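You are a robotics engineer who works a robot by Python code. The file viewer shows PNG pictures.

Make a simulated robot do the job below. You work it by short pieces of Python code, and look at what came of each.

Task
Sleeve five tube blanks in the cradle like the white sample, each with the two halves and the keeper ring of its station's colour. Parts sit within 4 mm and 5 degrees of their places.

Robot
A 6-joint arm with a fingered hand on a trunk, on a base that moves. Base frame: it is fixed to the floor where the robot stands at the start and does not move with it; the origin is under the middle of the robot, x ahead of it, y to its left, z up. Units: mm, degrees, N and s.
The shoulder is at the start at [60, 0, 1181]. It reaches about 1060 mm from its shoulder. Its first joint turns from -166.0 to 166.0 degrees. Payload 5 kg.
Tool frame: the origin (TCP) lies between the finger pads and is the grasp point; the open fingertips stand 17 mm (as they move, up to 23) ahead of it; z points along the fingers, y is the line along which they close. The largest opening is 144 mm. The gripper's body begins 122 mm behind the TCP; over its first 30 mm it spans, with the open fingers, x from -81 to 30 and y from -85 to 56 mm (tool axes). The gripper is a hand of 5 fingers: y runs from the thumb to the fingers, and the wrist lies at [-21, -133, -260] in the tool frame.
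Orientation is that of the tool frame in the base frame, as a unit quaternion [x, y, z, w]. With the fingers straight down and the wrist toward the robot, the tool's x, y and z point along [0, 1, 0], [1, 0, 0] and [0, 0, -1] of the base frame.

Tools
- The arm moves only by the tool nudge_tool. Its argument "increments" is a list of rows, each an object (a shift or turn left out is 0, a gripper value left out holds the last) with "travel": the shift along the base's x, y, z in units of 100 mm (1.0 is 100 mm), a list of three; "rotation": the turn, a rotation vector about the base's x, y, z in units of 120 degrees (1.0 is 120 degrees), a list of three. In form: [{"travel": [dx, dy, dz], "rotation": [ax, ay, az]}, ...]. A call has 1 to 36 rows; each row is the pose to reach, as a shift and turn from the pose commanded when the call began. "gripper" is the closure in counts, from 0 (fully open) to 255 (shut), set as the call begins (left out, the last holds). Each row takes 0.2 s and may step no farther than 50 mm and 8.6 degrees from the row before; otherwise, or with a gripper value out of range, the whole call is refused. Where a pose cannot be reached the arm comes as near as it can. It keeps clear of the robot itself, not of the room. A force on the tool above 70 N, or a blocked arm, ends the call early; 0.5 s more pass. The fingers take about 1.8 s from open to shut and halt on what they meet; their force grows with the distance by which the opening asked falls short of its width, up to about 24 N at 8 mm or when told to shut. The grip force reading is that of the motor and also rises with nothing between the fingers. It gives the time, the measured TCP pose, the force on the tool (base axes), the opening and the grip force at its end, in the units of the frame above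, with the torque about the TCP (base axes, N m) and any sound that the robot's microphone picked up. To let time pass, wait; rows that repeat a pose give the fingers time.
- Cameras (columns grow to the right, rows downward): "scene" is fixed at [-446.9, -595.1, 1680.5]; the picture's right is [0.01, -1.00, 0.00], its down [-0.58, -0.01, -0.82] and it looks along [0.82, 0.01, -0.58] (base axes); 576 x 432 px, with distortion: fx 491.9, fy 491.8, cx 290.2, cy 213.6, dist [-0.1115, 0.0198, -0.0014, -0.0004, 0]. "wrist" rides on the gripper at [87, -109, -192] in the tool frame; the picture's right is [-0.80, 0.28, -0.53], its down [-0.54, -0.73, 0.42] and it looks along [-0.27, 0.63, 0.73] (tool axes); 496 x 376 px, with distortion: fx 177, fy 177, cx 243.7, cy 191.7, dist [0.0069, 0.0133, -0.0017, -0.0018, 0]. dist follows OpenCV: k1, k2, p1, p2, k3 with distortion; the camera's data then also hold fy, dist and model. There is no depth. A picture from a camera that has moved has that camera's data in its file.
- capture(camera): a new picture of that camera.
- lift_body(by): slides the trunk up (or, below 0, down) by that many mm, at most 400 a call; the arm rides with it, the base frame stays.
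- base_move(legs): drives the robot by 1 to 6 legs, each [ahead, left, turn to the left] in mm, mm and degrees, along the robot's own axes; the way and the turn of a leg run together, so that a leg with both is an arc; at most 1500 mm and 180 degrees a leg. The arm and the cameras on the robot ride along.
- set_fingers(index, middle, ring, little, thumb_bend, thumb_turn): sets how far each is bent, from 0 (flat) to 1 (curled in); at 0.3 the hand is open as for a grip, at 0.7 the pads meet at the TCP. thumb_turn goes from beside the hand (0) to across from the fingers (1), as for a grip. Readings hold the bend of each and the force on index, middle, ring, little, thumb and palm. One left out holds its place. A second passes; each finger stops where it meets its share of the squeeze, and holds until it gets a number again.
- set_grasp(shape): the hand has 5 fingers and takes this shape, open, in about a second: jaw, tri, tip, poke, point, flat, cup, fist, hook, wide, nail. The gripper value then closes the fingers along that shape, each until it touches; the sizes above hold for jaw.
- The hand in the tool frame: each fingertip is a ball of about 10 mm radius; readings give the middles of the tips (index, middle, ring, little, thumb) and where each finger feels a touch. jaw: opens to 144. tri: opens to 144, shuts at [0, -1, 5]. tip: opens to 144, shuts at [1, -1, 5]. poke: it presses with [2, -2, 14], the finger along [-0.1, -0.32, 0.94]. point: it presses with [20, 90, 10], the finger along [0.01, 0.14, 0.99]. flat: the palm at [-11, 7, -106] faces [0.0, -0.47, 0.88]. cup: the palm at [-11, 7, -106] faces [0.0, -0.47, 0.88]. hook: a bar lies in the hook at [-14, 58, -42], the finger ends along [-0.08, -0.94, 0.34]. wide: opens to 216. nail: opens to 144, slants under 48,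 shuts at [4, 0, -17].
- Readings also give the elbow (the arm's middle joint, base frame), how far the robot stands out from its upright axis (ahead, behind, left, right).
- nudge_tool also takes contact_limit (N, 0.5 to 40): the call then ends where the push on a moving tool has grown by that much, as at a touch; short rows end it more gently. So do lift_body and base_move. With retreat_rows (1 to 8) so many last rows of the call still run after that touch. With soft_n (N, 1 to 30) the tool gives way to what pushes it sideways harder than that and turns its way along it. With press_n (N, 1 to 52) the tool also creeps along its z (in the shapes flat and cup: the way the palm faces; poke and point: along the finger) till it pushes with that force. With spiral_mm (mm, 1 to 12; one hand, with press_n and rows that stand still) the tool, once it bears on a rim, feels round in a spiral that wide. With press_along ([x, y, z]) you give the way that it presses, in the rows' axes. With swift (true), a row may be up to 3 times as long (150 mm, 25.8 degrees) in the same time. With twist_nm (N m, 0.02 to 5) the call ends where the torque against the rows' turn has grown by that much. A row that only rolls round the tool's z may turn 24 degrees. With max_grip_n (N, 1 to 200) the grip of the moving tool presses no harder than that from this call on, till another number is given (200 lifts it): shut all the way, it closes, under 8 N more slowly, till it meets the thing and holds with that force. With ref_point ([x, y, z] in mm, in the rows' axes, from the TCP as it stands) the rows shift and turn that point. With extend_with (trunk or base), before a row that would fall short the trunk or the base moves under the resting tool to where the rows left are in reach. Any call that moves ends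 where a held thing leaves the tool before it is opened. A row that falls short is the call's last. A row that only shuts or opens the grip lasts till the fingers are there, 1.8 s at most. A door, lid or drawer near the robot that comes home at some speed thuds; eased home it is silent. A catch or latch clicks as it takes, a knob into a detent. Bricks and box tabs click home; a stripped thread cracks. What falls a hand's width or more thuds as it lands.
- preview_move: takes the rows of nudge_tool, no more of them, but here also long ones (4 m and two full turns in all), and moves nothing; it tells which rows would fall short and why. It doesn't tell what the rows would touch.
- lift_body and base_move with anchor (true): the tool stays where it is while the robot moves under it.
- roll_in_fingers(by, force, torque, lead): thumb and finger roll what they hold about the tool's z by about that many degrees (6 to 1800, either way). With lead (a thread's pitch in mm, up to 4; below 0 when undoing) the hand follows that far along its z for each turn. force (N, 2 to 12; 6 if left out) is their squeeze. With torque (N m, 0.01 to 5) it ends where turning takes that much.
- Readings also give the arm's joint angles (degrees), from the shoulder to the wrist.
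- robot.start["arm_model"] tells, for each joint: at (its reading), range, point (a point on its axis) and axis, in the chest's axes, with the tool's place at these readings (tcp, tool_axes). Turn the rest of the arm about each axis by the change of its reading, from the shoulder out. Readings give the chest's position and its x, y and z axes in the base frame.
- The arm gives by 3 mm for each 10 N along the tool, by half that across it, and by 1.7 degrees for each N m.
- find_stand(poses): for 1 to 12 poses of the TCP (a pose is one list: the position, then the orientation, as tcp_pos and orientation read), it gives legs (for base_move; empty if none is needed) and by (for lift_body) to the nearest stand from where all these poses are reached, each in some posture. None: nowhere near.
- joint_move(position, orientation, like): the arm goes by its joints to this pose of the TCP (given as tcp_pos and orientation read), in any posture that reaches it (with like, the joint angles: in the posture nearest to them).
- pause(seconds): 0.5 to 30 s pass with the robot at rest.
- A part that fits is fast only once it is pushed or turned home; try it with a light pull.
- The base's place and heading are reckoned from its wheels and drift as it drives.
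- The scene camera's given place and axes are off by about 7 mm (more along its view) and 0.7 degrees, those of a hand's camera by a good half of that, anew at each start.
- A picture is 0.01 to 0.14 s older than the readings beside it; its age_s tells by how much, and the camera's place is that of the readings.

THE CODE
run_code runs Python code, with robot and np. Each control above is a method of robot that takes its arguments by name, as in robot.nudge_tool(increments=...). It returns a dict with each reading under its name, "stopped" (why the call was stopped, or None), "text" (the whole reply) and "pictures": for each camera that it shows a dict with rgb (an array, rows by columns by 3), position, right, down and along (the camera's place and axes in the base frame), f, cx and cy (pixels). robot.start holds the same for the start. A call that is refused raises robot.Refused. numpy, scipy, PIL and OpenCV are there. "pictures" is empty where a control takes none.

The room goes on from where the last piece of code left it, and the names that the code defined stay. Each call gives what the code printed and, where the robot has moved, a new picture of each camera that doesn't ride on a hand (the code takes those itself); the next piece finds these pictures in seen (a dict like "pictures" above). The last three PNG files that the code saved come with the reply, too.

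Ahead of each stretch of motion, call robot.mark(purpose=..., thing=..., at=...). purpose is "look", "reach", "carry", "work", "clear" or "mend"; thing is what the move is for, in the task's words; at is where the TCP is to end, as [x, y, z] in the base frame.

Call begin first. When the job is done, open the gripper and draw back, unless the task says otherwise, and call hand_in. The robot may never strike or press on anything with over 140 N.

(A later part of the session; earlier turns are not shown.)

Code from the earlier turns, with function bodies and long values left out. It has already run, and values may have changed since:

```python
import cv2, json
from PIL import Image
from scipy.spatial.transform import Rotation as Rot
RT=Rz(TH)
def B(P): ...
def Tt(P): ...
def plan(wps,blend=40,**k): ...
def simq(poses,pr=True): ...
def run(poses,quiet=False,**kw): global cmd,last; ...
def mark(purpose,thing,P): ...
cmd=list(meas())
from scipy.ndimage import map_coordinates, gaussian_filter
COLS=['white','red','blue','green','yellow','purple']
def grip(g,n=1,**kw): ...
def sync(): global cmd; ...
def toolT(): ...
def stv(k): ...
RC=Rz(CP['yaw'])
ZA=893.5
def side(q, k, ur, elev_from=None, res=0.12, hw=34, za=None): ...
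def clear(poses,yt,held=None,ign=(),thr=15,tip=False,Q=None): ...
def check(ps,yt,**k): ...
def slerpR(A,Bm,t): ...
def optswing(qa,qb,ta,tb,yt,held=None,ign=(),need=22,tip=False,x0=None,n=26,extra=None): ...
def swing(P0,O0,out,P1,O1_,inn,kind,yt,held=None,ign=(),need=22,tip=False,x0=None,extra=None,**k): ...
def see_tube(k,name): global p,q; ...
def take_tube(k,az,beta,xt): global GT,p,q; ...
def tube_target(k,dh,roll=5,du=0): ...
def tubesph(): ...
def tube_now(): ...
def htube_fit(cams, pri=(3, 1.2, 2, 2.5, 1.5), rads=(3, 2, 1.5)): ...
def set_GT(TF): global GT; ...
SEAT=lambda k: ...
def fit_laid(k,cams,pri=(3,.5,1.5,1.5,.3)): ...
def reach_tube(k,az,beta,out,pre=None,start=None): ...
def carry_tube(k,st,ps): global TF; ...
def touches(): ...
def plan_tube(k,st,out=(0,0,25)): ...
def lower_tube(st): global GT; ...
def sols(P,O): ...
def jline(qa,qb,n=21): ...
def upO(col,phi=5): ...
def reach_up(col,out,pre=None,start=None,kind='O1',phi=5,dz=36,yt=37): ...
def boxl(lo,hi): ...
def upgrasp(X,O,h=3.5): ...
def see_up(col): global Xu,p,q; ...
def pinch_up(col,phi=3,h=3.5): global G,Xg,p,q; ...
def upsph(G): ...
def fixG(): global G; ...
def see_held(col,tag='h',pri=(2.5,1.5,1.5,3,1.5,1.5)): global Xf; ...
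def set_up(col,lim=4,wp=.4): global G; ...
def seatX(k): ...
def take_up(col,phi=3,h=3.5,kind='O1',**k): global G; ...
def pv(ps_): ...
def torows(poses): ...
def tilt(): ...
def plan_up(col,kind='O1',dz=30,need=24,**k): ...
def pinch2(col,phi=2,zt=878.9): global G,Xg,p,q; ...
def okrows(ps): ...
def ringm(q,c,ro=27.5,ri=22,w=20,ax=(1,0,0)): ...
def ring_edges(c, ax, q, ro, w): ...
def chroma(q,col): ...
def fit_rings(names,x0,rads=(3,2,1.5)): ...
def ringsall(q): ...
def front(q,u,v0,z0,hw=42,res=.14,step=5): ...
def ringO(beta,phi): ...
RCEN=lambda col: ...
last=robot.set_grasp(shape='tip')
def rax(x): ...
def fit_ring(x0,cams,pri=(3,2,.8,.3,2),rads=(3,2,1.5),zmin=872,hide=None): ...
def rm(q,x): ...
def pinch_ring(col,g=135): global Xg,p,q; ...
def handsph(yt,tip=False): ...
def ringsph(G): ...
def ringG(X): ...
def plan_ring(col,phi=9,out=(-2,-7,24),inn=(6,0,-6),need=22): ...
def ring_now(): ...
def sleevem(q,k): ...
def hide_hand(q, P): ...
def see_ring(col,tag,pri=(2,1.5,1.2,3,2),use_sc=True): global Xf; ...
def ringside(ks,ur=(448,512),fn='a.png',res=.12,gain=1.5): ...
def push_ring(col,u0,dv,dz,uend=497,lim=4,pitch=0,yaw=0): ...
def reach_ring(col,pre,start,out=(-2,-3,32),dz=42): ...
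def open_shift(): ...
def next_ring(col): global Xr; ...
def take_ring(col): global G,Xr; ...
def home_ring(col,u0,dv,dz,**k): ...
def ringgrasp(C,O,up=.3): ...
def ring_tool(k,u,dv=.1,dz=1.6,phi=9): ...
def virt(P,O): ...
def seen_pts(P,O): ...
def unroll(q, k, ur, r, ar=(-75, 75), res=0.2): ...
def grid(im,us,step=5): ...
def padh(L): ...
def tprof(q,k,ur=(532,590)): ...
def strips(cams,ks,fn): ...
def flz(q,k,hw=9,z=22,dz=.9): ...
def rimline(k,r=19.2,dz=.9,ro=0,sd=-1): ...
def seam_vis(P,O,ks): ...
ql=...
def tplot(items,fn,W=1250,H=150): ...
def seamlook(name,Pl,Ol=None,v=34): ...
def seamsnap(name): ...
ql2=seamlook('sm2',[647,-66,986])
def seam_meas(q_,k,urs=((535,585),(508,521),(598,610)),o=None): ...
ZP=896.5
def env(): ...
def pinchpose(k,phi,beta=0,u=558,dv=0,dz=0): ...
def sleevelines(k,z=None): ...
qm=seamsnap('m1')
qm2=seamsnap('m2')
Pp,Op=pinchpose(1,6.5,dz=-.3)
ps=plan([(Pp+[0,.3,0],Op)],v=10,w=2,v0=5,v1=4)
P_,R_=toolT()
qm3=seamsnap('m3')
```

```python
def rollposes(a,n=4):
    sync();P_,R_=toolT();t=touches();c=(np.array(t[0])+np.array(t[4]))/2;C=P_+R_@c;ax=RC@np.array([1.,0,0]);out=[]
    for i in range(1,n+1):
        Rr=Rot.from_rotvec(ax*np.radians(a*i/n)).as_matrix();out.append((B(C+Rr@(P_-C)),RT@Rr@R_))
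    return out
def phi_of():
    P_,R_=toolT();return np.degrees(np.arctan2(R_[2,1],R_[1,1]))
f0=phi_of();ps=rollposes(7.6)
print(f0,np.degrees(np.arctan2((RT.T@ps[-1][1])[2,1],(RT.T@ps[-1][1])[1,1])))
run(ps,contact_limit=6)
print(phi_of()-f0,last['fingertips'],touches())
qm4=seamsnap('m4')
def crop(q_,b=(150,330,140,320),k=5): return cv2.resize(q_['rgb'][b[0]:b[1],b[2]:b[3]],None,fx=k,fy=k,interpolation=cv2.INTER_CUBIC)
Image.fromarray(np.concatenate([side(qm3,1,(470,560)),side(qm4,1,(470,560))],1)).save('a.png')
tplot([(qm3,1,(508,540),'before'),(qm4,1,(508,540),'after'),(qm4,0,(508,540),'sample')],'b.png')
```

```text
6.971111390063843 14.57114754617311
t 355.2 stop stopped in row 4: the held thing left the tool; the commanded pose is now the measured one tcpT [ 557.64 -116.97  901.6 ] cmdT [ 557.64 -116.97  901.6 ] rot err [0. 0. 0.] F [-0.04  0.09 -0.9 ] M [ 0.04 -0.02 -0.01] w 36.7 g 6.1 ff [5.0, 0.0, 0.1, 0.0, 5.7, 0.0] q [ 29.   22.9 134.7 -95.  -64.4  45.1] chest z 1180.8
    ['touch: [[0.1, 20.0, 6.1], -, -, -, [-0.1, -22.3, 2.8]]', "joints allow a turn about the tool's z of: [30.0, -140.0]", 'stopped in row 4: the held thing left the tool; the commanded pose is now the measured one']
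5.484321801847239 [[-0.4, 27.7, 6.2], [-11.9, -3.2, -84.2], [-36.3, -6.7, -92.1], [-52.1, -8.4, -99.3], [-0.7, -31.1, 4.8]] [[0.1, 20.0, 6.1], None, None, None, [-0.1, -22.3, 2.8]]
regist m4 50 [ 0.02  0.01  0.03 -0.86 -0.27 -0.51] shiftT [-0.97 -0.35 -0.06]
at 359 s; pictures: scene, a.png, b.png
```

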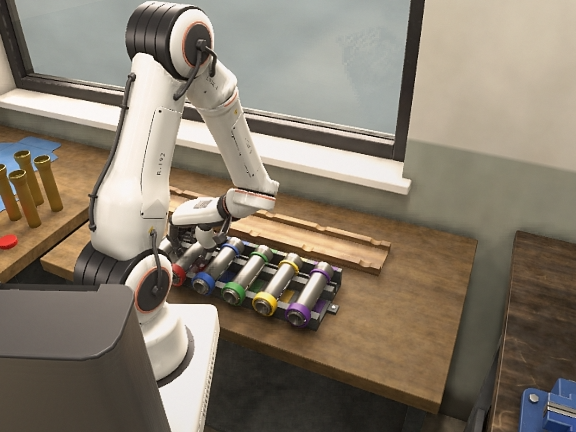

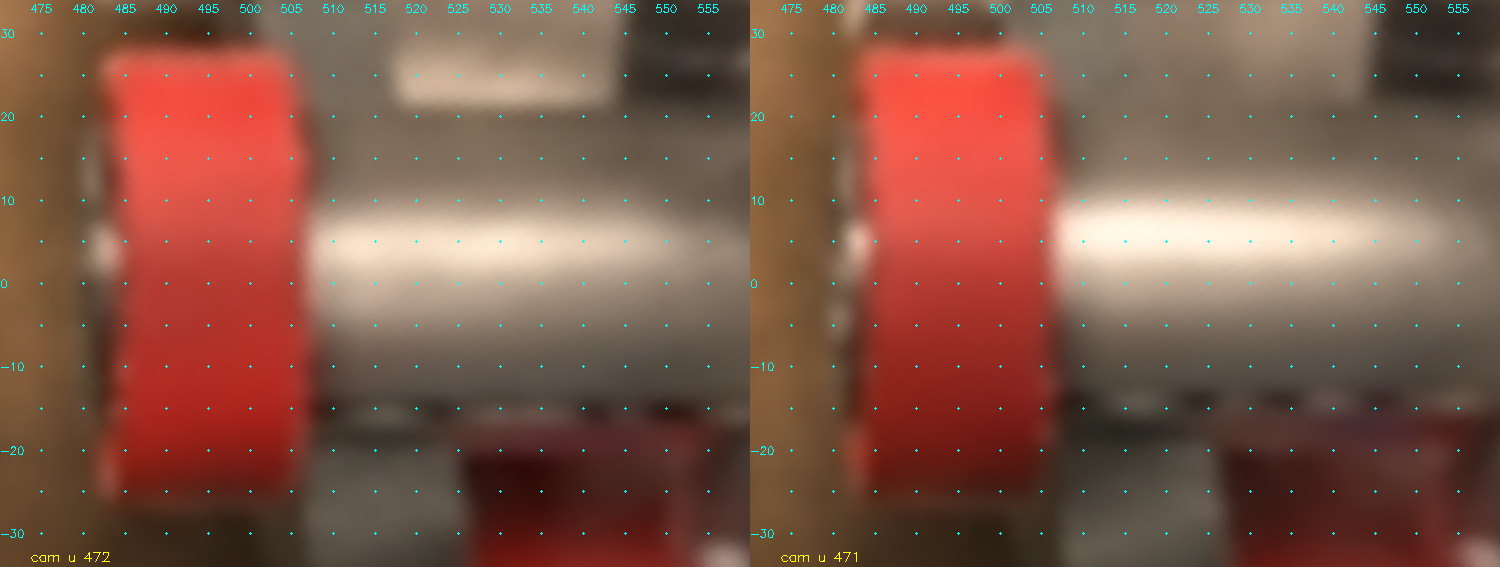

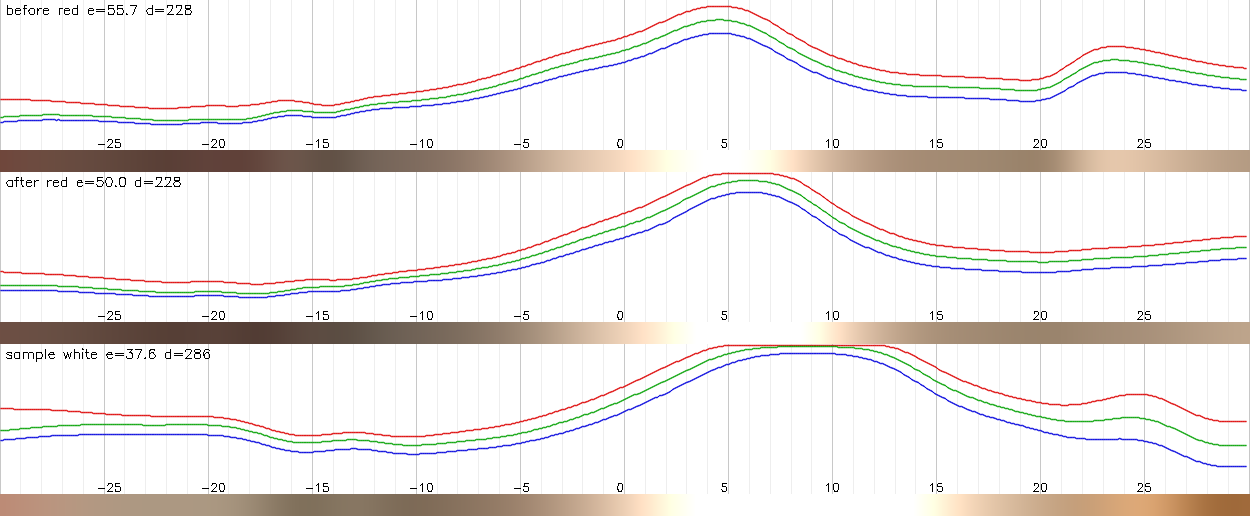

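```python
b=(215,265,190,250)
def g_(im): return (255*(im/255.)**(1/1.5)).astype(np.uint8)
Image.fromarray(np.concatenate([g_(crop(qm2,b,11)),g_(crop(qm3,b,11))],1)).save('a.png')
Image.fromarray(np.concatenate([g_(crop(qm3,b,11)),g_(crop(qm4,b,11))],1)).save('b.png')
import matplotlib
```

```text
Traceback (most recent call last):
  File "code183", line 5, in <module>
    import matplotlib
ModuleNotFoundError: No module named 'matplotlib'
at 359 s; pictures: a.png, b.png
```

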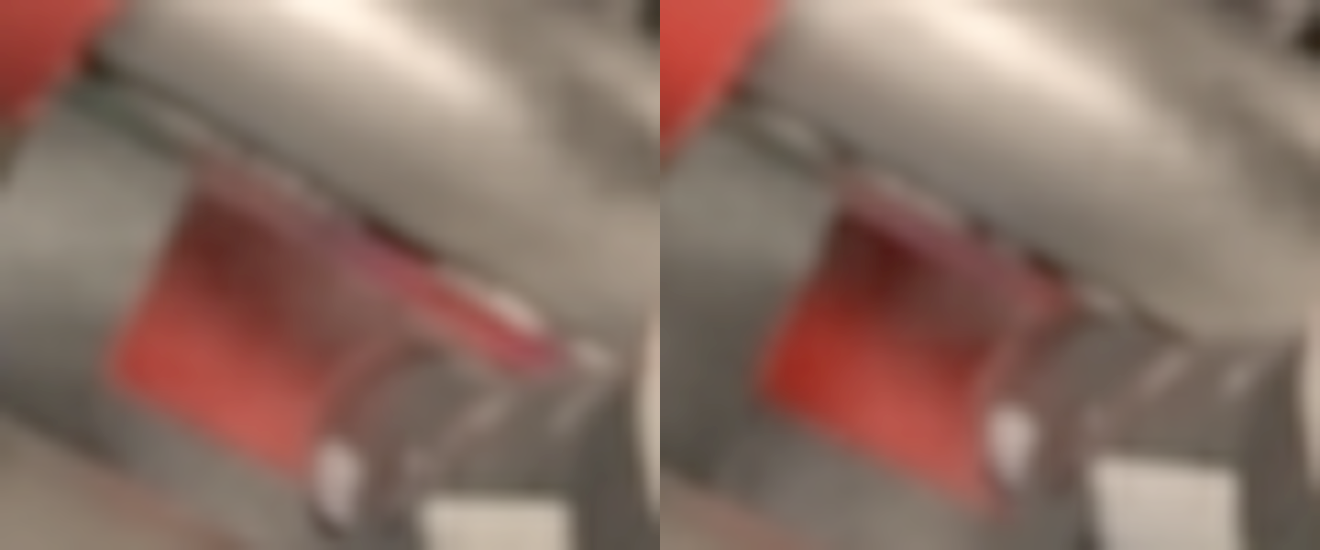

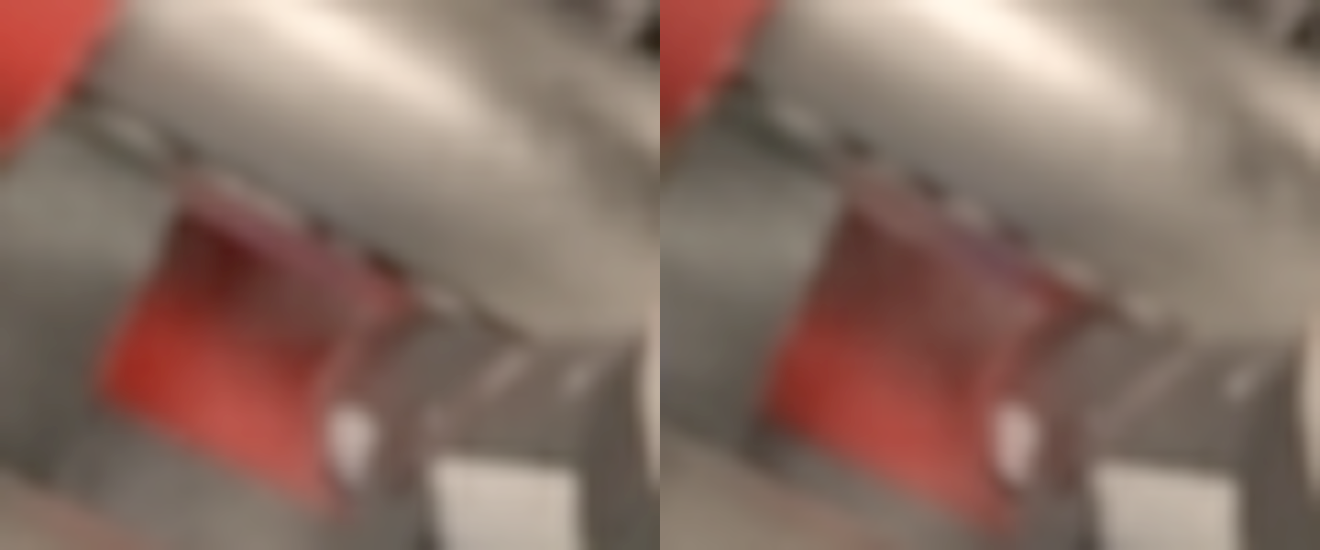

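```python
sync()
ps=rollposes(-6.0,3)
run([(cmd[0].copy(),cmd[1].copy())]+ps,gripper=175,max_grip_n=18)
print(phi_of(),last['fingertips'],touches())
grip(255,max_grip_n=18)
print(phi_of(),last['fingertips'],touches())
def tang(k):
    P_,R_=toolT()
    for t in touches():
        if t is not None:
            w=P_+R_@np.array(t)-[0,stv(k),ZP];print(w,round(np.hypot(w[1],w[2]),1),round(np.degrees(np.arctan2(w[2],abs(w[1]))),1))
tang(1)
qm5=seamsnap('m5')
Image.fromarray(np.concatenate([g_(crop(qm3,b,11)),g_(crop(qm5,b,11))],1)).save('b.png')
Image.fromarray(np.concatenate([crop(qm3,k=4),crop(qm5,k=4)],1)).save('a.png')
```

```text
t 363.8 stop None tcpT [ 557.76 -116.48  901.6 ] cmdT [ 557.64 -116.49  901.56] rot err [ 0.05 -0.17 -0.03] F [0.47 0.42 0.3 ] M [ 0.01 -0.02  0.02] w 44.5 g 0.1 ff [0.1, 0.1, 0.0, 0.1, 0.1, 0.0] q [ 25.   19.6 135.5 -99.6 -57.5  48.9] chest z 1180.9
    ["joints allow a turn about the tool's z of: [30.0, -140.0]"]
6.502989945039334 [[0.0, 34.0, 6.1], [-11.6, -4.9, -67.5], [-35.1, -9.7, -79.0], [-52.1, -11.9, -87.8], [-0.2, -33.8, 3.8]] [None, None, None, None, None]
t 365.2 stop None tcpT [ 557.88 -116.76  901.3 ] cmdT [ 557.64 -116.49  901.56] rot err [ 0.05 -0.17 -0.03] F [ 1.01 -1.85 -0.4 ] M [0.01 0.03 0.01] w 40.1 g 18.1 ff [15.0, 0.0, 0.0, 0.1, 16.0, 0.1] q [ 25.1  19.6 135.5 -99.5 -57.5  48.8] chest z 1180.8
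    ['mean force: [0.07, -0.25, 0.1]', 'touch: [[0.6, 19.8, 3.8], -, -, -, [-0.3, -21.8, 4.0]]', "joints allow a turn about the tool's z of: [30.0, -140.0]"]
6.502989945039334 [[0.7, 28.1, 4.7], [-12.1, -4.5, -76.7], [-34.9, -8.4, -87.2], [-50.9, -9.8, -94.6], [0.6, -29.5, 4.3]] [[0.6, 19.8, 3.8], None, None, None, [-0.3, -21.8, 4.0]]
[557.39  21.78   3.26] 22.0 8.5
[558.1  -19.53  -1.64] 19.6 -4.8
regist m5 68 [ 0.09 -0.07 -0.09  0.29 -0.66 -0.28] shiftT [-0.21  0.31  0.67]
at 365 s; pictures: scene, b.png, a.png
```

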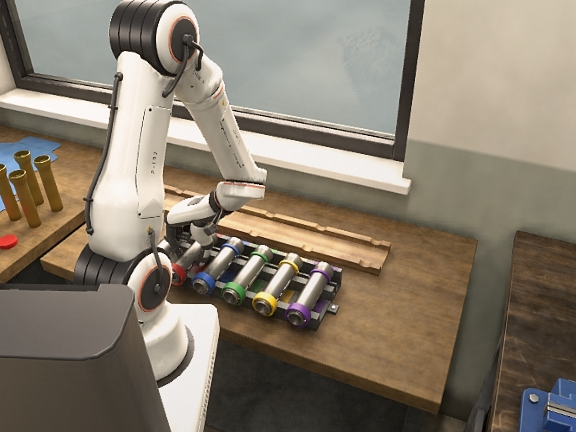

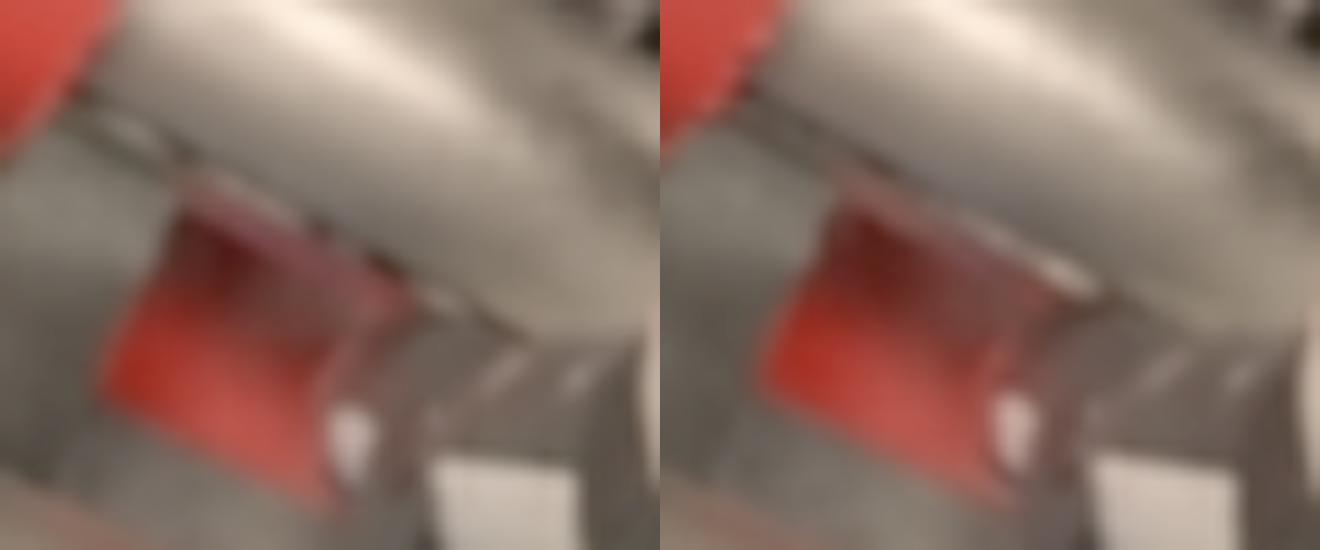

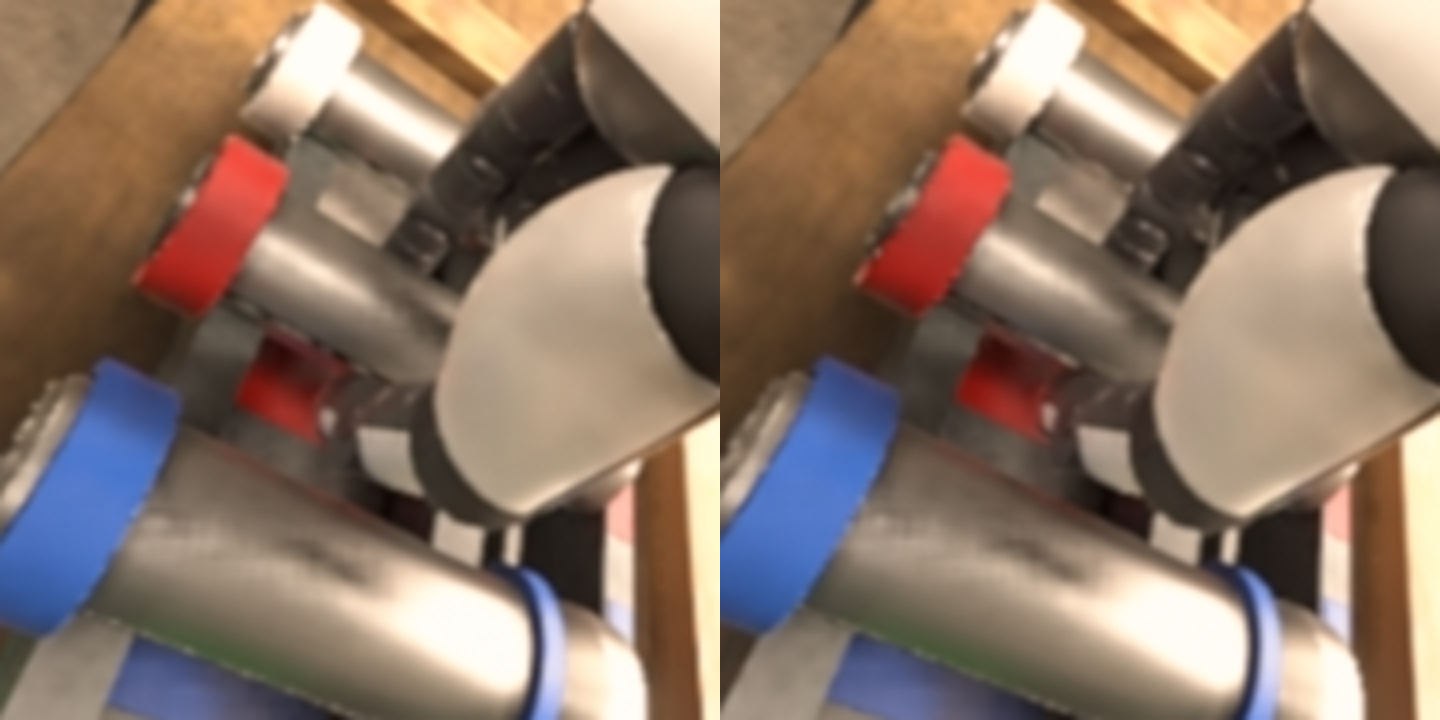

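```python
f0=phi_of();ps=rollposes(7.2,4)
run(ps,twist_nm=.5)
print(phi_of()-f0,last['fingertips'],touches());tang(1)
qm6=seamsnap('m6')
Image.fromarray(np.concatenate([g_(crop(qm5,b,11)),g_(crop(qm6,b,11))],1)).save('b.png')
Image.fromarray(np.concatenate([side(qm5,1,(470,560)),side(qm6,1,(470,560))],1)).save('a.png')
```

```text
t 366.5 stop None tcpT [ 557.16 -118.37  901.8 ] cmdT [ 557.88 -117.26  901.34] rot err [-0.05  0.05  0.13] F [-1.18 -1.81  1.2 ] M [-0.05  0.01  0.  ] w 37.3 g 17.8 ff [14.7, 0.1, 0.0, 0.0, 16.8, 0.0] q [ 29.8  23.4 134.7 -94.1 -65.8  44.1] chest z 1180.9
    ['touch: [[0.2, 20.0, 4.6], -, -, -, [0.4, -21.3, 4.6]]', "joints allow a turn about the tool's z of: [30.0, -140.0]"]
7.152003375476922 [[0.0, 27.6, 5.0], [-11.7, -3.0, -82.6], [-34.8, -7.1, -92.9], [-51.9, -7.7, -99.9], [0.6, -29.5, 4.3]] [[0.2, 20.0, 4.6], None, None, None, [0.4, -21.3, 4.6]]
[557.03  20.58   5.55] 21.3 15.1
[556.72 -19.55  -4.2 ] 20.0 -12.1
regist m6 54 [ 0.13  0.01 -0.02 -0.25 -0.12 -0.33] shiftT [-0.36 -0.22  0.1 ]
at 366 s; pictures: scene, b.png, a.png
```

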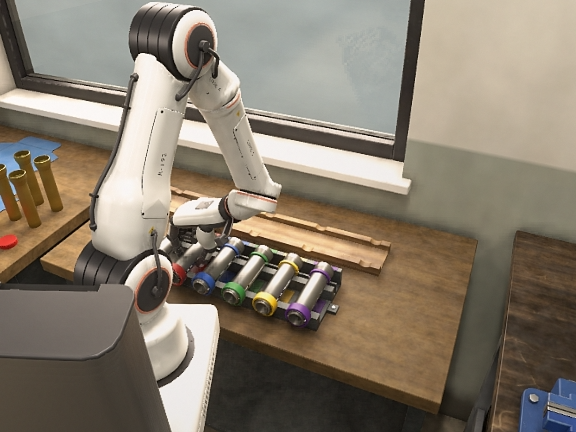

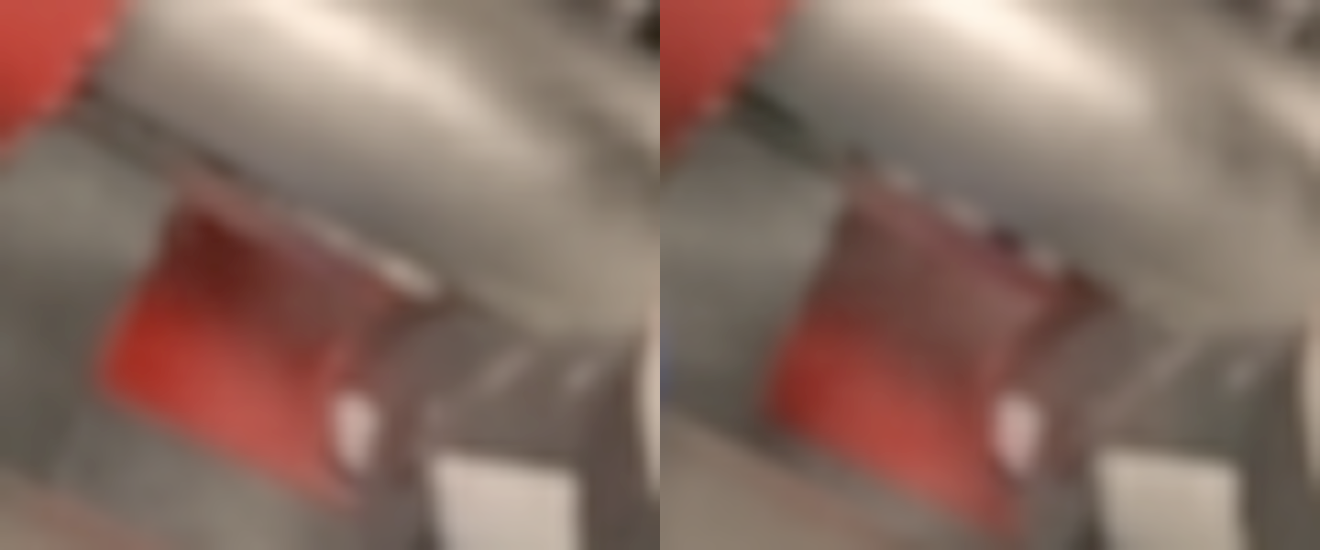

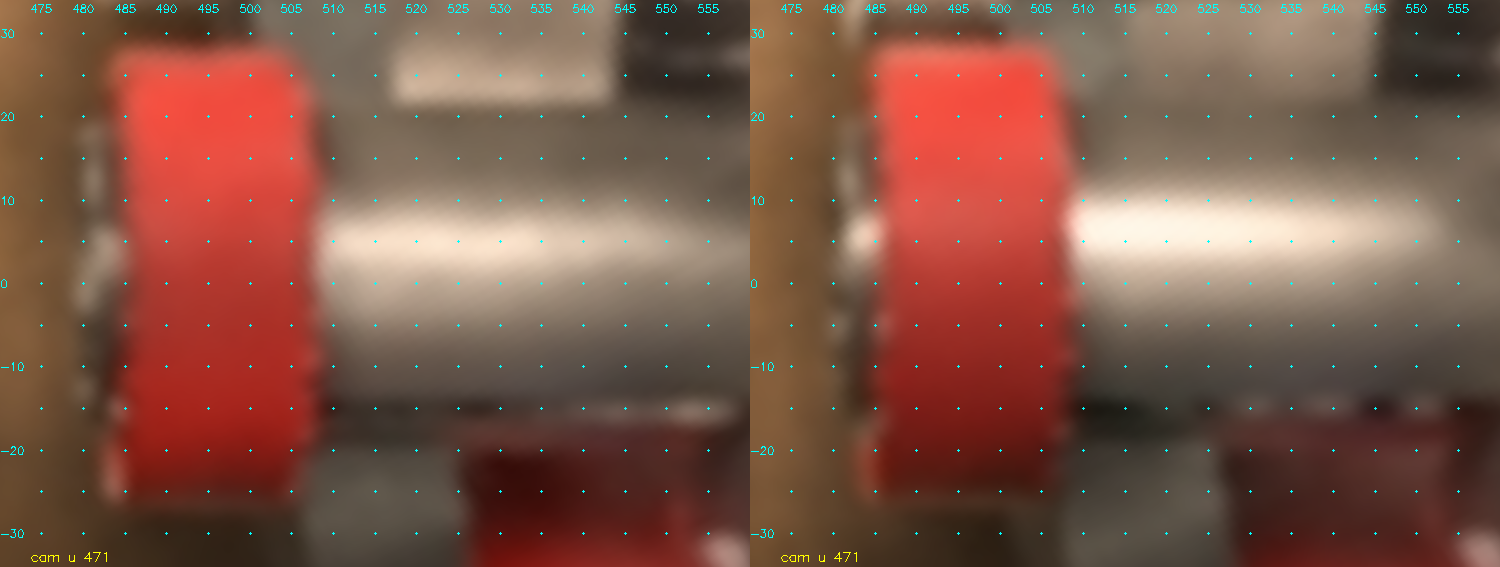

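```python
def release_to(Pl,Ol=None,g=177):
    Ol=ringO(-2,42) if Ol is None else Ol
    sync();P_,R_=toolT()
    ps=[(cmd[0].copy(),cmd[1].copy())]*2+plan([(P_+[0,-5,42],R_,14),(np.array(Pl,float),Ol)],v=32,w=6.5,v0=6)
    check(ps[3:],33,thr=8,tip=True);return ps
Pl=[647,stv(2)+51,986]
ps=release_to(Pl);print(okrows(ps));print([Tt(x[0]).round(1) for x in ps[:7]])
```

```text
rows 8 ok True min [  31.   19.  115.  -96. -107.   49.] max [ 43.  38. 135. -76. -68.  58.] maxstep [3. 4. 4. 4. 8. 5.]
   {('thumb', 'sleeve1'): (5.7, 0)}
every row is in reach 11
True
[array([ 557.2, -118.4,  901.8]), array([ 557.2, -118.4,  901.8]), array([ 557.2, -119.3,  909.8]), array([ 557.2, -121.4,  927.1]), array([ 567.1, -126. ,  948.3]), array([ 585.9, -131.1,  957.3]), array([ 604.8, -136.1,  966.2])]
at 366 s; pictures: scene
```

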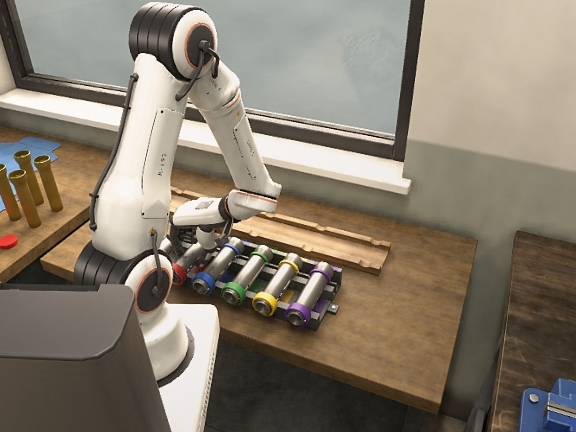

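```python
mark('clear','red sleeve',Pl)
grip(177);print(last['fingertips'],touches())
if all(t is None for t in touches()):
    ps=release_to(Pl)[2:]
    run(ps)
    ql3=seamsnap('l3')
    for k in(2,1,0):
        try: seam_meas(ql3,k)
        except Exception as e: print(k,e)
    Image.fromarray(cv2.resize(ql3['rgb'],None,fx=2.4,fy=2.4,interpolation=cv2.INTER_CUBIC)).save('a.png')
    tplot([(ql3,2,(535,585),'now'),(ql3,1,(535,585),'now'),(ql2,0,(535,585),'sample'),(ql,2,(535,585),'blue before')],'b.png')
```

```text
t 367.3 stop None tcpT [ 558.34 -117.32  901.8 ] cmdT [ 557.16 -118.37  901.8 ] rot err [0. 0. 0.] F [-0.04  0.85 -1.  ] M [ 0.02  0.03 -0.02] w 43.5 g 0.0 ff [0.1, 0.0, 0.0, 0.0, 0.3, 0.0] q [ 29.7  23.5 134.6 -94.  -65.8  44.1] chest z 1180.8
    ['mean force: [-0.92, -1.03, 0.56]', "joints allow a turn about the tool's z of: [30.0, -140.0]"]
[[-0.4, 29.8, 5.1], [-11.7, -3.0, -82.6], [-34.8, -7.1, -92.9], [-51.9, -7.7, -99.9], [0.1, -33.1, 3.4]] [None, None, None, None, None]
rows 8 ok True min [  30.   19.  115.  -96. -107.   49.] max [ 43.  38. 135. -76. -68.  58.] maxstep [3. 4. 4. 4. 8. 5.]
   {('thumb', 'sleeve1'): (4.7, 0)}
t 369.6 stop None tcpT [ 646.66 -147.44  986.9 ] cmdT [ 647.   -147.44  986.  ] rot err [-0.02  0.31  0.08] F [ 0.13 -0.05  1.1 ] M [ 0.02 -0.01 -0.01] w 42.7 g 0.0 ff [0.0, 0.0, 0.0, 0.0, 0.1, 0.0] q [  42.5   37.5  115.2  -76.3 -106.7   58.6] chest z 1180.9
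    ["joints allow a turn about the tool's z of: [90.0, -210.0]"]
regist l3 98 [-0.09 -0.05 -0.09 -0.31  0.05 -0.59] shiftT [-0.4  -0.51 -0.16]
blue   e45.8 top 23.1 bot -19.1 o 2.00  [upper edge,dip,rim,lower edge] [[7.0, 4.2, -3.7, -16.3], [7.0, 4.5, -3.3, -15.6], [7.3, 4.9, -1.2, -1.6]]
red    e34.3 top 23.7 bot -19.4 o 2.15  [upper edge,dip,rim,lower edge] [[13.1, 8.9, 0.5, 0.2], [13.4, 9.2, 0.8, 0.5], [12.9, 8.6, 0.2, -0.1]]
white  e27.1 top 23.6 bot -21.5 o 1.05  [upper edge,dip,rim,lower edge] [[9.4, 5.6, -4.7, -5.0], [10.0, 6.1, -1.4, -1.7], [9.1, 5.0, -1.4, -1.7]]
at 372 s; pictures: scene, a.png, b.png
```

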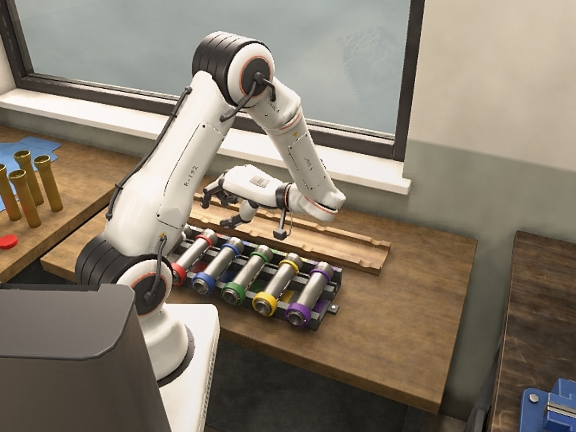

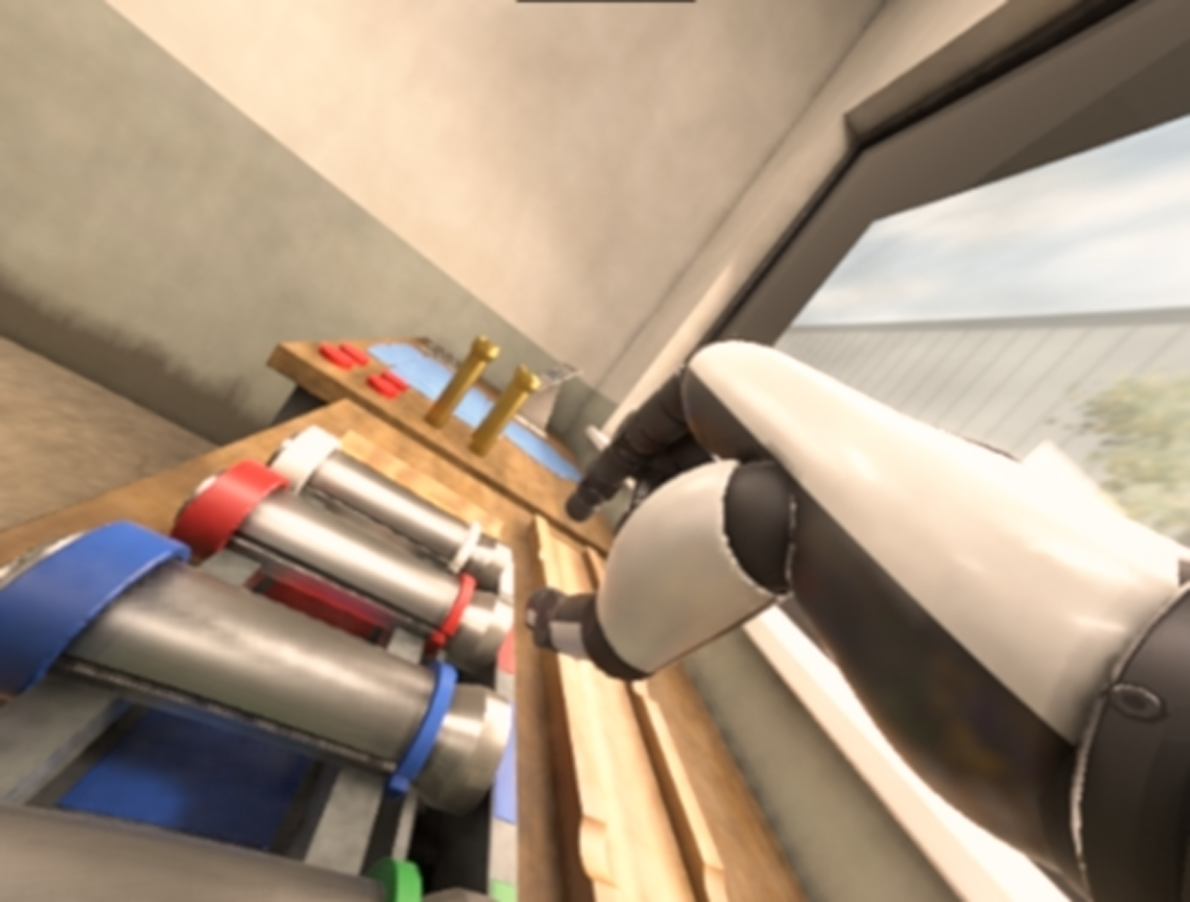

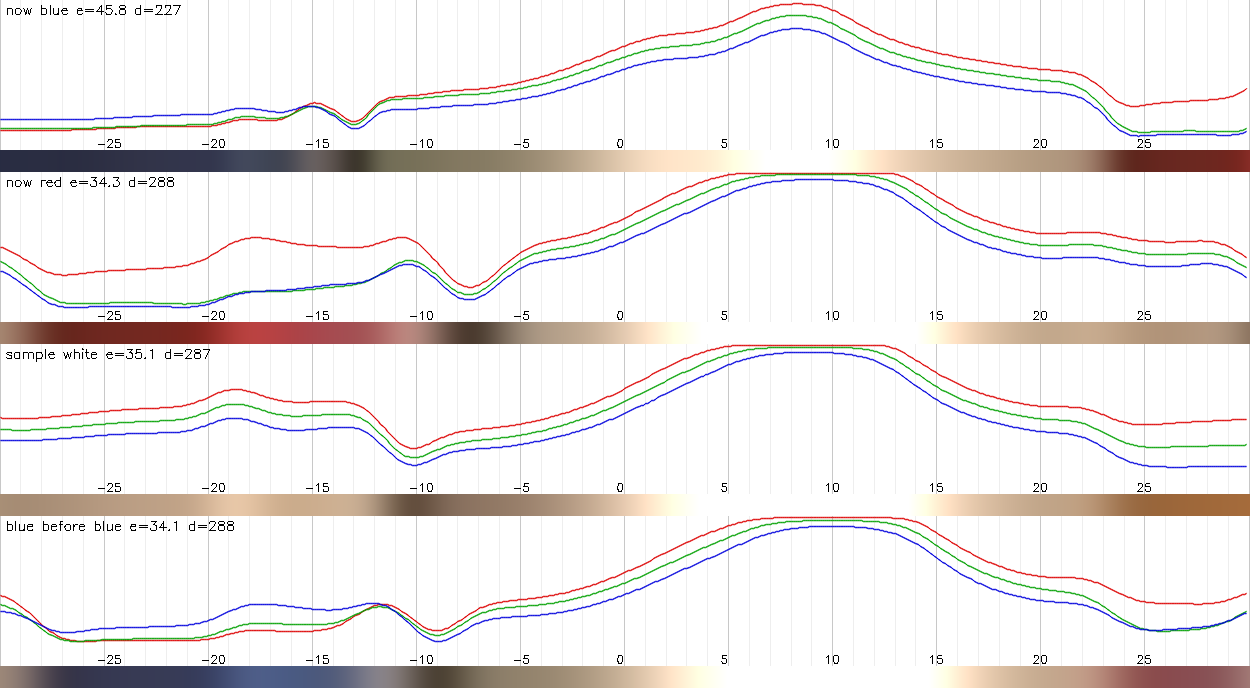

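```python
def pinch_meas(q_,k,nm,ur=(527,548)):
    ts,pr,tt,e,sil=tprof(q_,k,(490,500));red=pr[:,0]-pr[:,1] if k==1 else pr[:,1]-pr[:,0] if k==3 else pr[:,0]-pr[:,2]
    c=Tt(q_['position'])-[0,stv(k),ZA];d=np.hypot(c[1],c[2])
    r=np.log(pr[:,0]/pr[:,1]);g=np.gradient(gaussian_filter(r,2))
    top=ts[ts>24][np.argmax(np.abs(g[ts>24]))];bot=ts[ts<-23][np.argmax(np.abs(g[ts<-23]))]
    ts,pr,tt,e,sil=tprof(q_,k,ur);y=gaussian_filter(pr[:,1],1.5)
    m=(ts>-18)&(ts<-13);d2=np.gradient(np.gradient(y));rim=ts[m][np.argmin(d2[m])];m2=(ts>rim)&(ts<rim+3.5);dip=ts[m2][np.argmax(d2[m2])]
    o_=(top+bot)/2;th=np.radians(np.arange(-80,20,.05));ang=lambda t_:e+np.degrees(np.interp(t_-o_,21*np.sin(th)*d/(d-21*np.cos(th)),th))
    print(nm,'e %.1f top %.1f bot %.1f o %.2f rim %.1f dip %.1f -> dip %.1f rim %.1f'%(e,top,bot,o_,rim,dip,ang(dip),ang(rim)))
for q_,nm in[(qm,'above'),(qm2,'open'),(qm3,'grip6'),(qm4,'roll1'),(qm5,'grip16'),(qm6,'roll2')]: pinch_meas(q_,1,nm)
tplot([(q_,1,(527,548),nm) for q_,nm in[(qm2,'open'),(qm3,'grip6'),(qm4,'roll1'),(qm5,'grip16'),(qm6,'roll2')]],'b.png')
```

```text
above e 56.9 top 25.7 bot -24.7 o 0.50 rim -13.1 dip -9.9 -> dip 29.5 rim 19.6
open e 52.4 top 29.5 bot -24.7 o 2.40 rim -15.4 dip -13.3 -> dip 8.1 rim -0.8
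grip6 e 55.7 top 25.9 bot -25.0 o 0.45 rim -16.0 dip -14.2 -> dip 15.2 rim 8.4
roll1 e 50.0 top 29.5 bot -24.7 o 2.40 rim -15.2 dip -13.4 -> dip 5.3 rim -2.3
grip16 e 55.9 top 29.5 bot -25.1 o 2.20 rim -16.0 dip -13.8 -> dip 10.4 rim 0.7
roll2 e 48.6 top 26.5 bot -24.5 o 1.00 rim -14.6 dip -12.3 -> dip 12.7 rim 4.7
at 372 s; pictures: b.png
```

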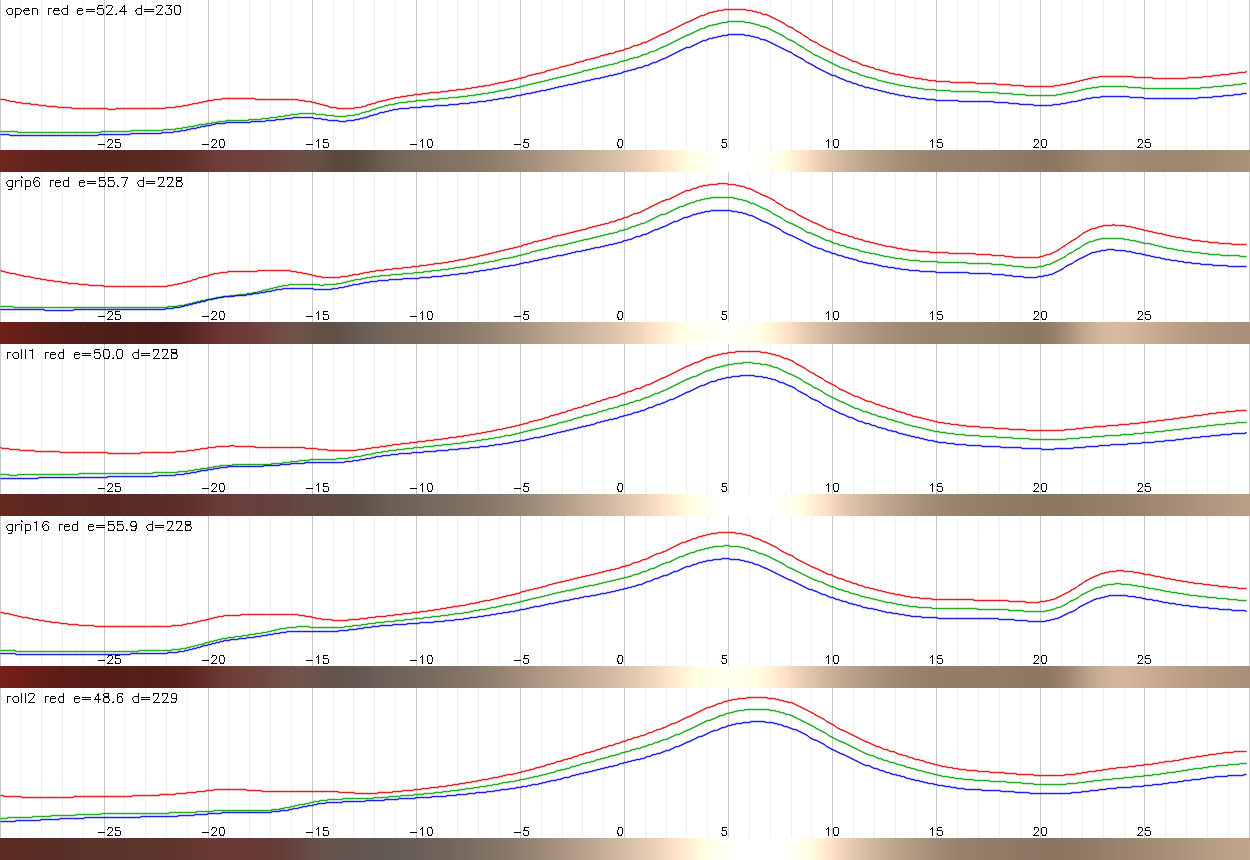

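```python
print(last['fingertips'])
def to_pinch(k,phi,via=None,g=172,pre=[],dz=0,thing=None):
    global Pp,Op
    sync();Pp,Op=pinchpose(k,phi,dz=dz);Pa=Pp+[0,-1,32]
    w=(via if via is not None else [(Pa+[8,0,24],slerpR(Op,ringO(-2,42),.12),30)])+[(Pa,Op)]
    ps=plan(w,v=34,w=6.5);ok,Q=simq(ps);c=clear(ps[1:],35,thr=6,tip=True,Q=Q[1:]);print(c);assert ok and okrows(ps)
    mark('mend',thing or COLS[k]+' sleeve halves: roll them level like the sample',Pp)
    run(ps,gripper=g);print(last['fingertips'])
    sync();run(plan([(Pp+[0,1.0,0],Op)],v=5,w=6,v0=5,v1=4),contact_limit=3)
    print(last['fingertips'],touches(),toolT()[0]-Pp)
to_pinch(1,7)
```

```text
[[0.3, 31.9, 6.8], [-13.0, -5.8, -67.5], [-35.0, -10.1, -79.3], [-51.2, -10.3, -87.6], [0.1, -33.1, 3.4]]
rows 9 ok True min [  26.   15.  116. -102. -104.   54.] max [ 42.  36. 136. -78. -61.  58.] maxstep [3. 5. 4. 4. 7. 2.]
{}
every row is in reach 9
t 374.1 stop None tcpT [ 556.86 -118.18  933.3 ] cmdT [ 558.   -119.22  933.36] rot err [-0.1   0.01  0.31] F [ 0.68  0.95 -0.9 ] M [ 0.01 -0.05 -0.03] w 44.1 g 0.2 ff [0.0, 0.1, 0.0, 0.1, 0.0, 0.0] q [  25.7   14.8  135.7 -102.1  -61.1   54.7] chest z 1180.9
    ["joints allow a turn about the tool's z of: [20.0, -140.0]"]
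[[-0.5, 32.5, 5.9], [-13.0, -5.8, -67.5], [-35.0, -10.1, -79.3], [-51.2, -10.3, -87.6], [0.0, -34.9, 3.1]]
t 375.8 stop None tcpT [ 558.84 -117.97  900.6 ] cmdT [ 558.   -117.22  901.36] rot err [ 0.02  0.06 -0.16] F [-0.23  1.54 -0.2 ] M [-0.03 -0.01 -0.03] w 44.1 g 0.1 ff [0.0, 0.1, 0.0, 0.0, 0.0, 0.0] q [ 25.7  20.2 135.2 -99.1 -58.3  48.4] chest z 1180.9
    ["joints allow a turn about the tool's z of: [30.0, -140.0]"]
[[-0.5, 32.5, 5.9], [-13.0, -5.8, -67.5], [-35.0, -10.1, -79.3], [-51.2, -10.3, -87.6], [0.0, -34.9, 3.1]] [None, None, None, None, None] [ 0.84  0.25 -0.76]
at 376 s; pictures: scene
```

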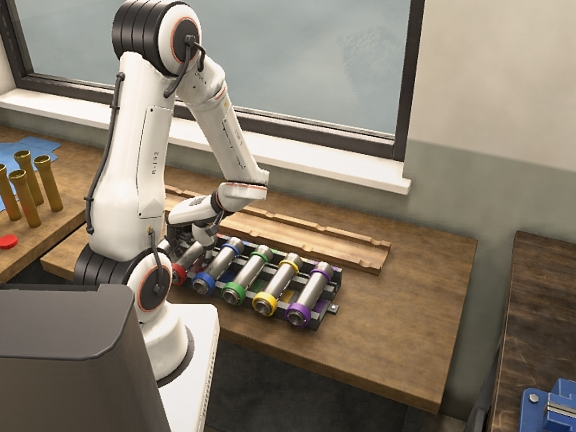

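```python
grip(255,max_grip_n=18);print(last['fingertips'],touches());tang(1)
qm7=seamsnap('m7')
t=touches()
if t[0] is not None and t[4] is not None:
    f0=phi_of();run(rollposes(7.8,4),twist_nm=.5)
    print(f0,phi_of()-f0,last['fingertips'],touches());tang(1)
    qm8=seamsnap('m8')
    Image.fromarray(np.concatenate([side(qm7,1,(470,560)),side(qm8,1,(470,560))],1)).save('a.png')
    tplot([(q_,1,(527,548),nm) for q_,nm in[(qm5,'grip16'),(qm6,'roll2'),(qm7,'grip'),(qm8,'roll3')]],'b.png')
```

```text
t 377.1 stop None tcpT [ 559.18 -117.5   900.9 ] cmdT [ 558.   -117.22  901.36] rot err [ 0.28 -0.11 -0.28] F [0.86 1.79 0.5 ] M [-0.01 -0.   -0.04] w 35.1 g 17.7 ff [18.2, 0.0, 0.0, 0.0, 16.2, 0.0] q [ 25.7  20.2 135.3 -98.9 -58.3  48.3] chest z 1180.9
    ['mean force: [0.79, 0.95, 0.15]', 'touch: [[0.7, 19.7, 5.4], -, -, -, [-0.5, -20.8, 4.0]]', "joints allow a turn about the tool's z of: [30.0, -140.0]"]
[[1.1, 27.6, 6.0], [-13.2, -5.6, -75.4], [-35.5, -10.3, -86.4], [-50.6, -9.8, -93.0], [0.5, -29.3, 4.2]] [[0.7, 19.7, 5.4], None, None, None, [-0.5, -20.8, 4.0]]
[558.63  21.16   1.54] 21.2 4.2
[559.55 -19.2   -2.2 ] 19.3 -6.6
regist m7 65 [-0.   -0.03 -0.03 -0.86 -0.24 -0.66] shiftT [-1.   -0.48  0.05]
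t 378.2 stop None tcpT [ 559.18 -118.26  901.1 ] cmdT [ 559.18 -118.14  900.85] rot err [-0.48 -0.16  0.07] F [0.27 1.64 0.9 ] M [-0.   -0.04 -0.01] w 34.8 g 18.2 ff [18.9, 0.0, 0.0, 0.1, 16.6, 0.0] q [ 30.5  24.2 134.5 -93.2 -66.7  43.3] chest z 1180.9
    ['touch: [[0.8, 20.9, 4.3], -, -, -, [0.1, -20.9, 3.1]]', "joints allow a turn about the tool's z of: [30.0, -140.0]"]
7.285617289526417 7.317736218228257 [[1.1, 27.6, 6.0], [-11.9, -3.0, -82.9], [-34.9, -7.0, -92.6], [-51.9, -8.5, -100.1], [0.5, -29.3, 4.2]] [[0.8, 20.9, 4.3], None, None, None, [0.1, -20.9, 3.1]]
[558.51  21.48   5.71] 22.2 14.9
[559.   -19.28  -3.67] 19.6 -10.8
regist m8 54 [ 0.07 -0.03  0.01 -0.92 -0.23 -1.06] shiftT [-1.16 -0.8   0.17]
at 378 s; pictures: scene, a.png, b.png
```

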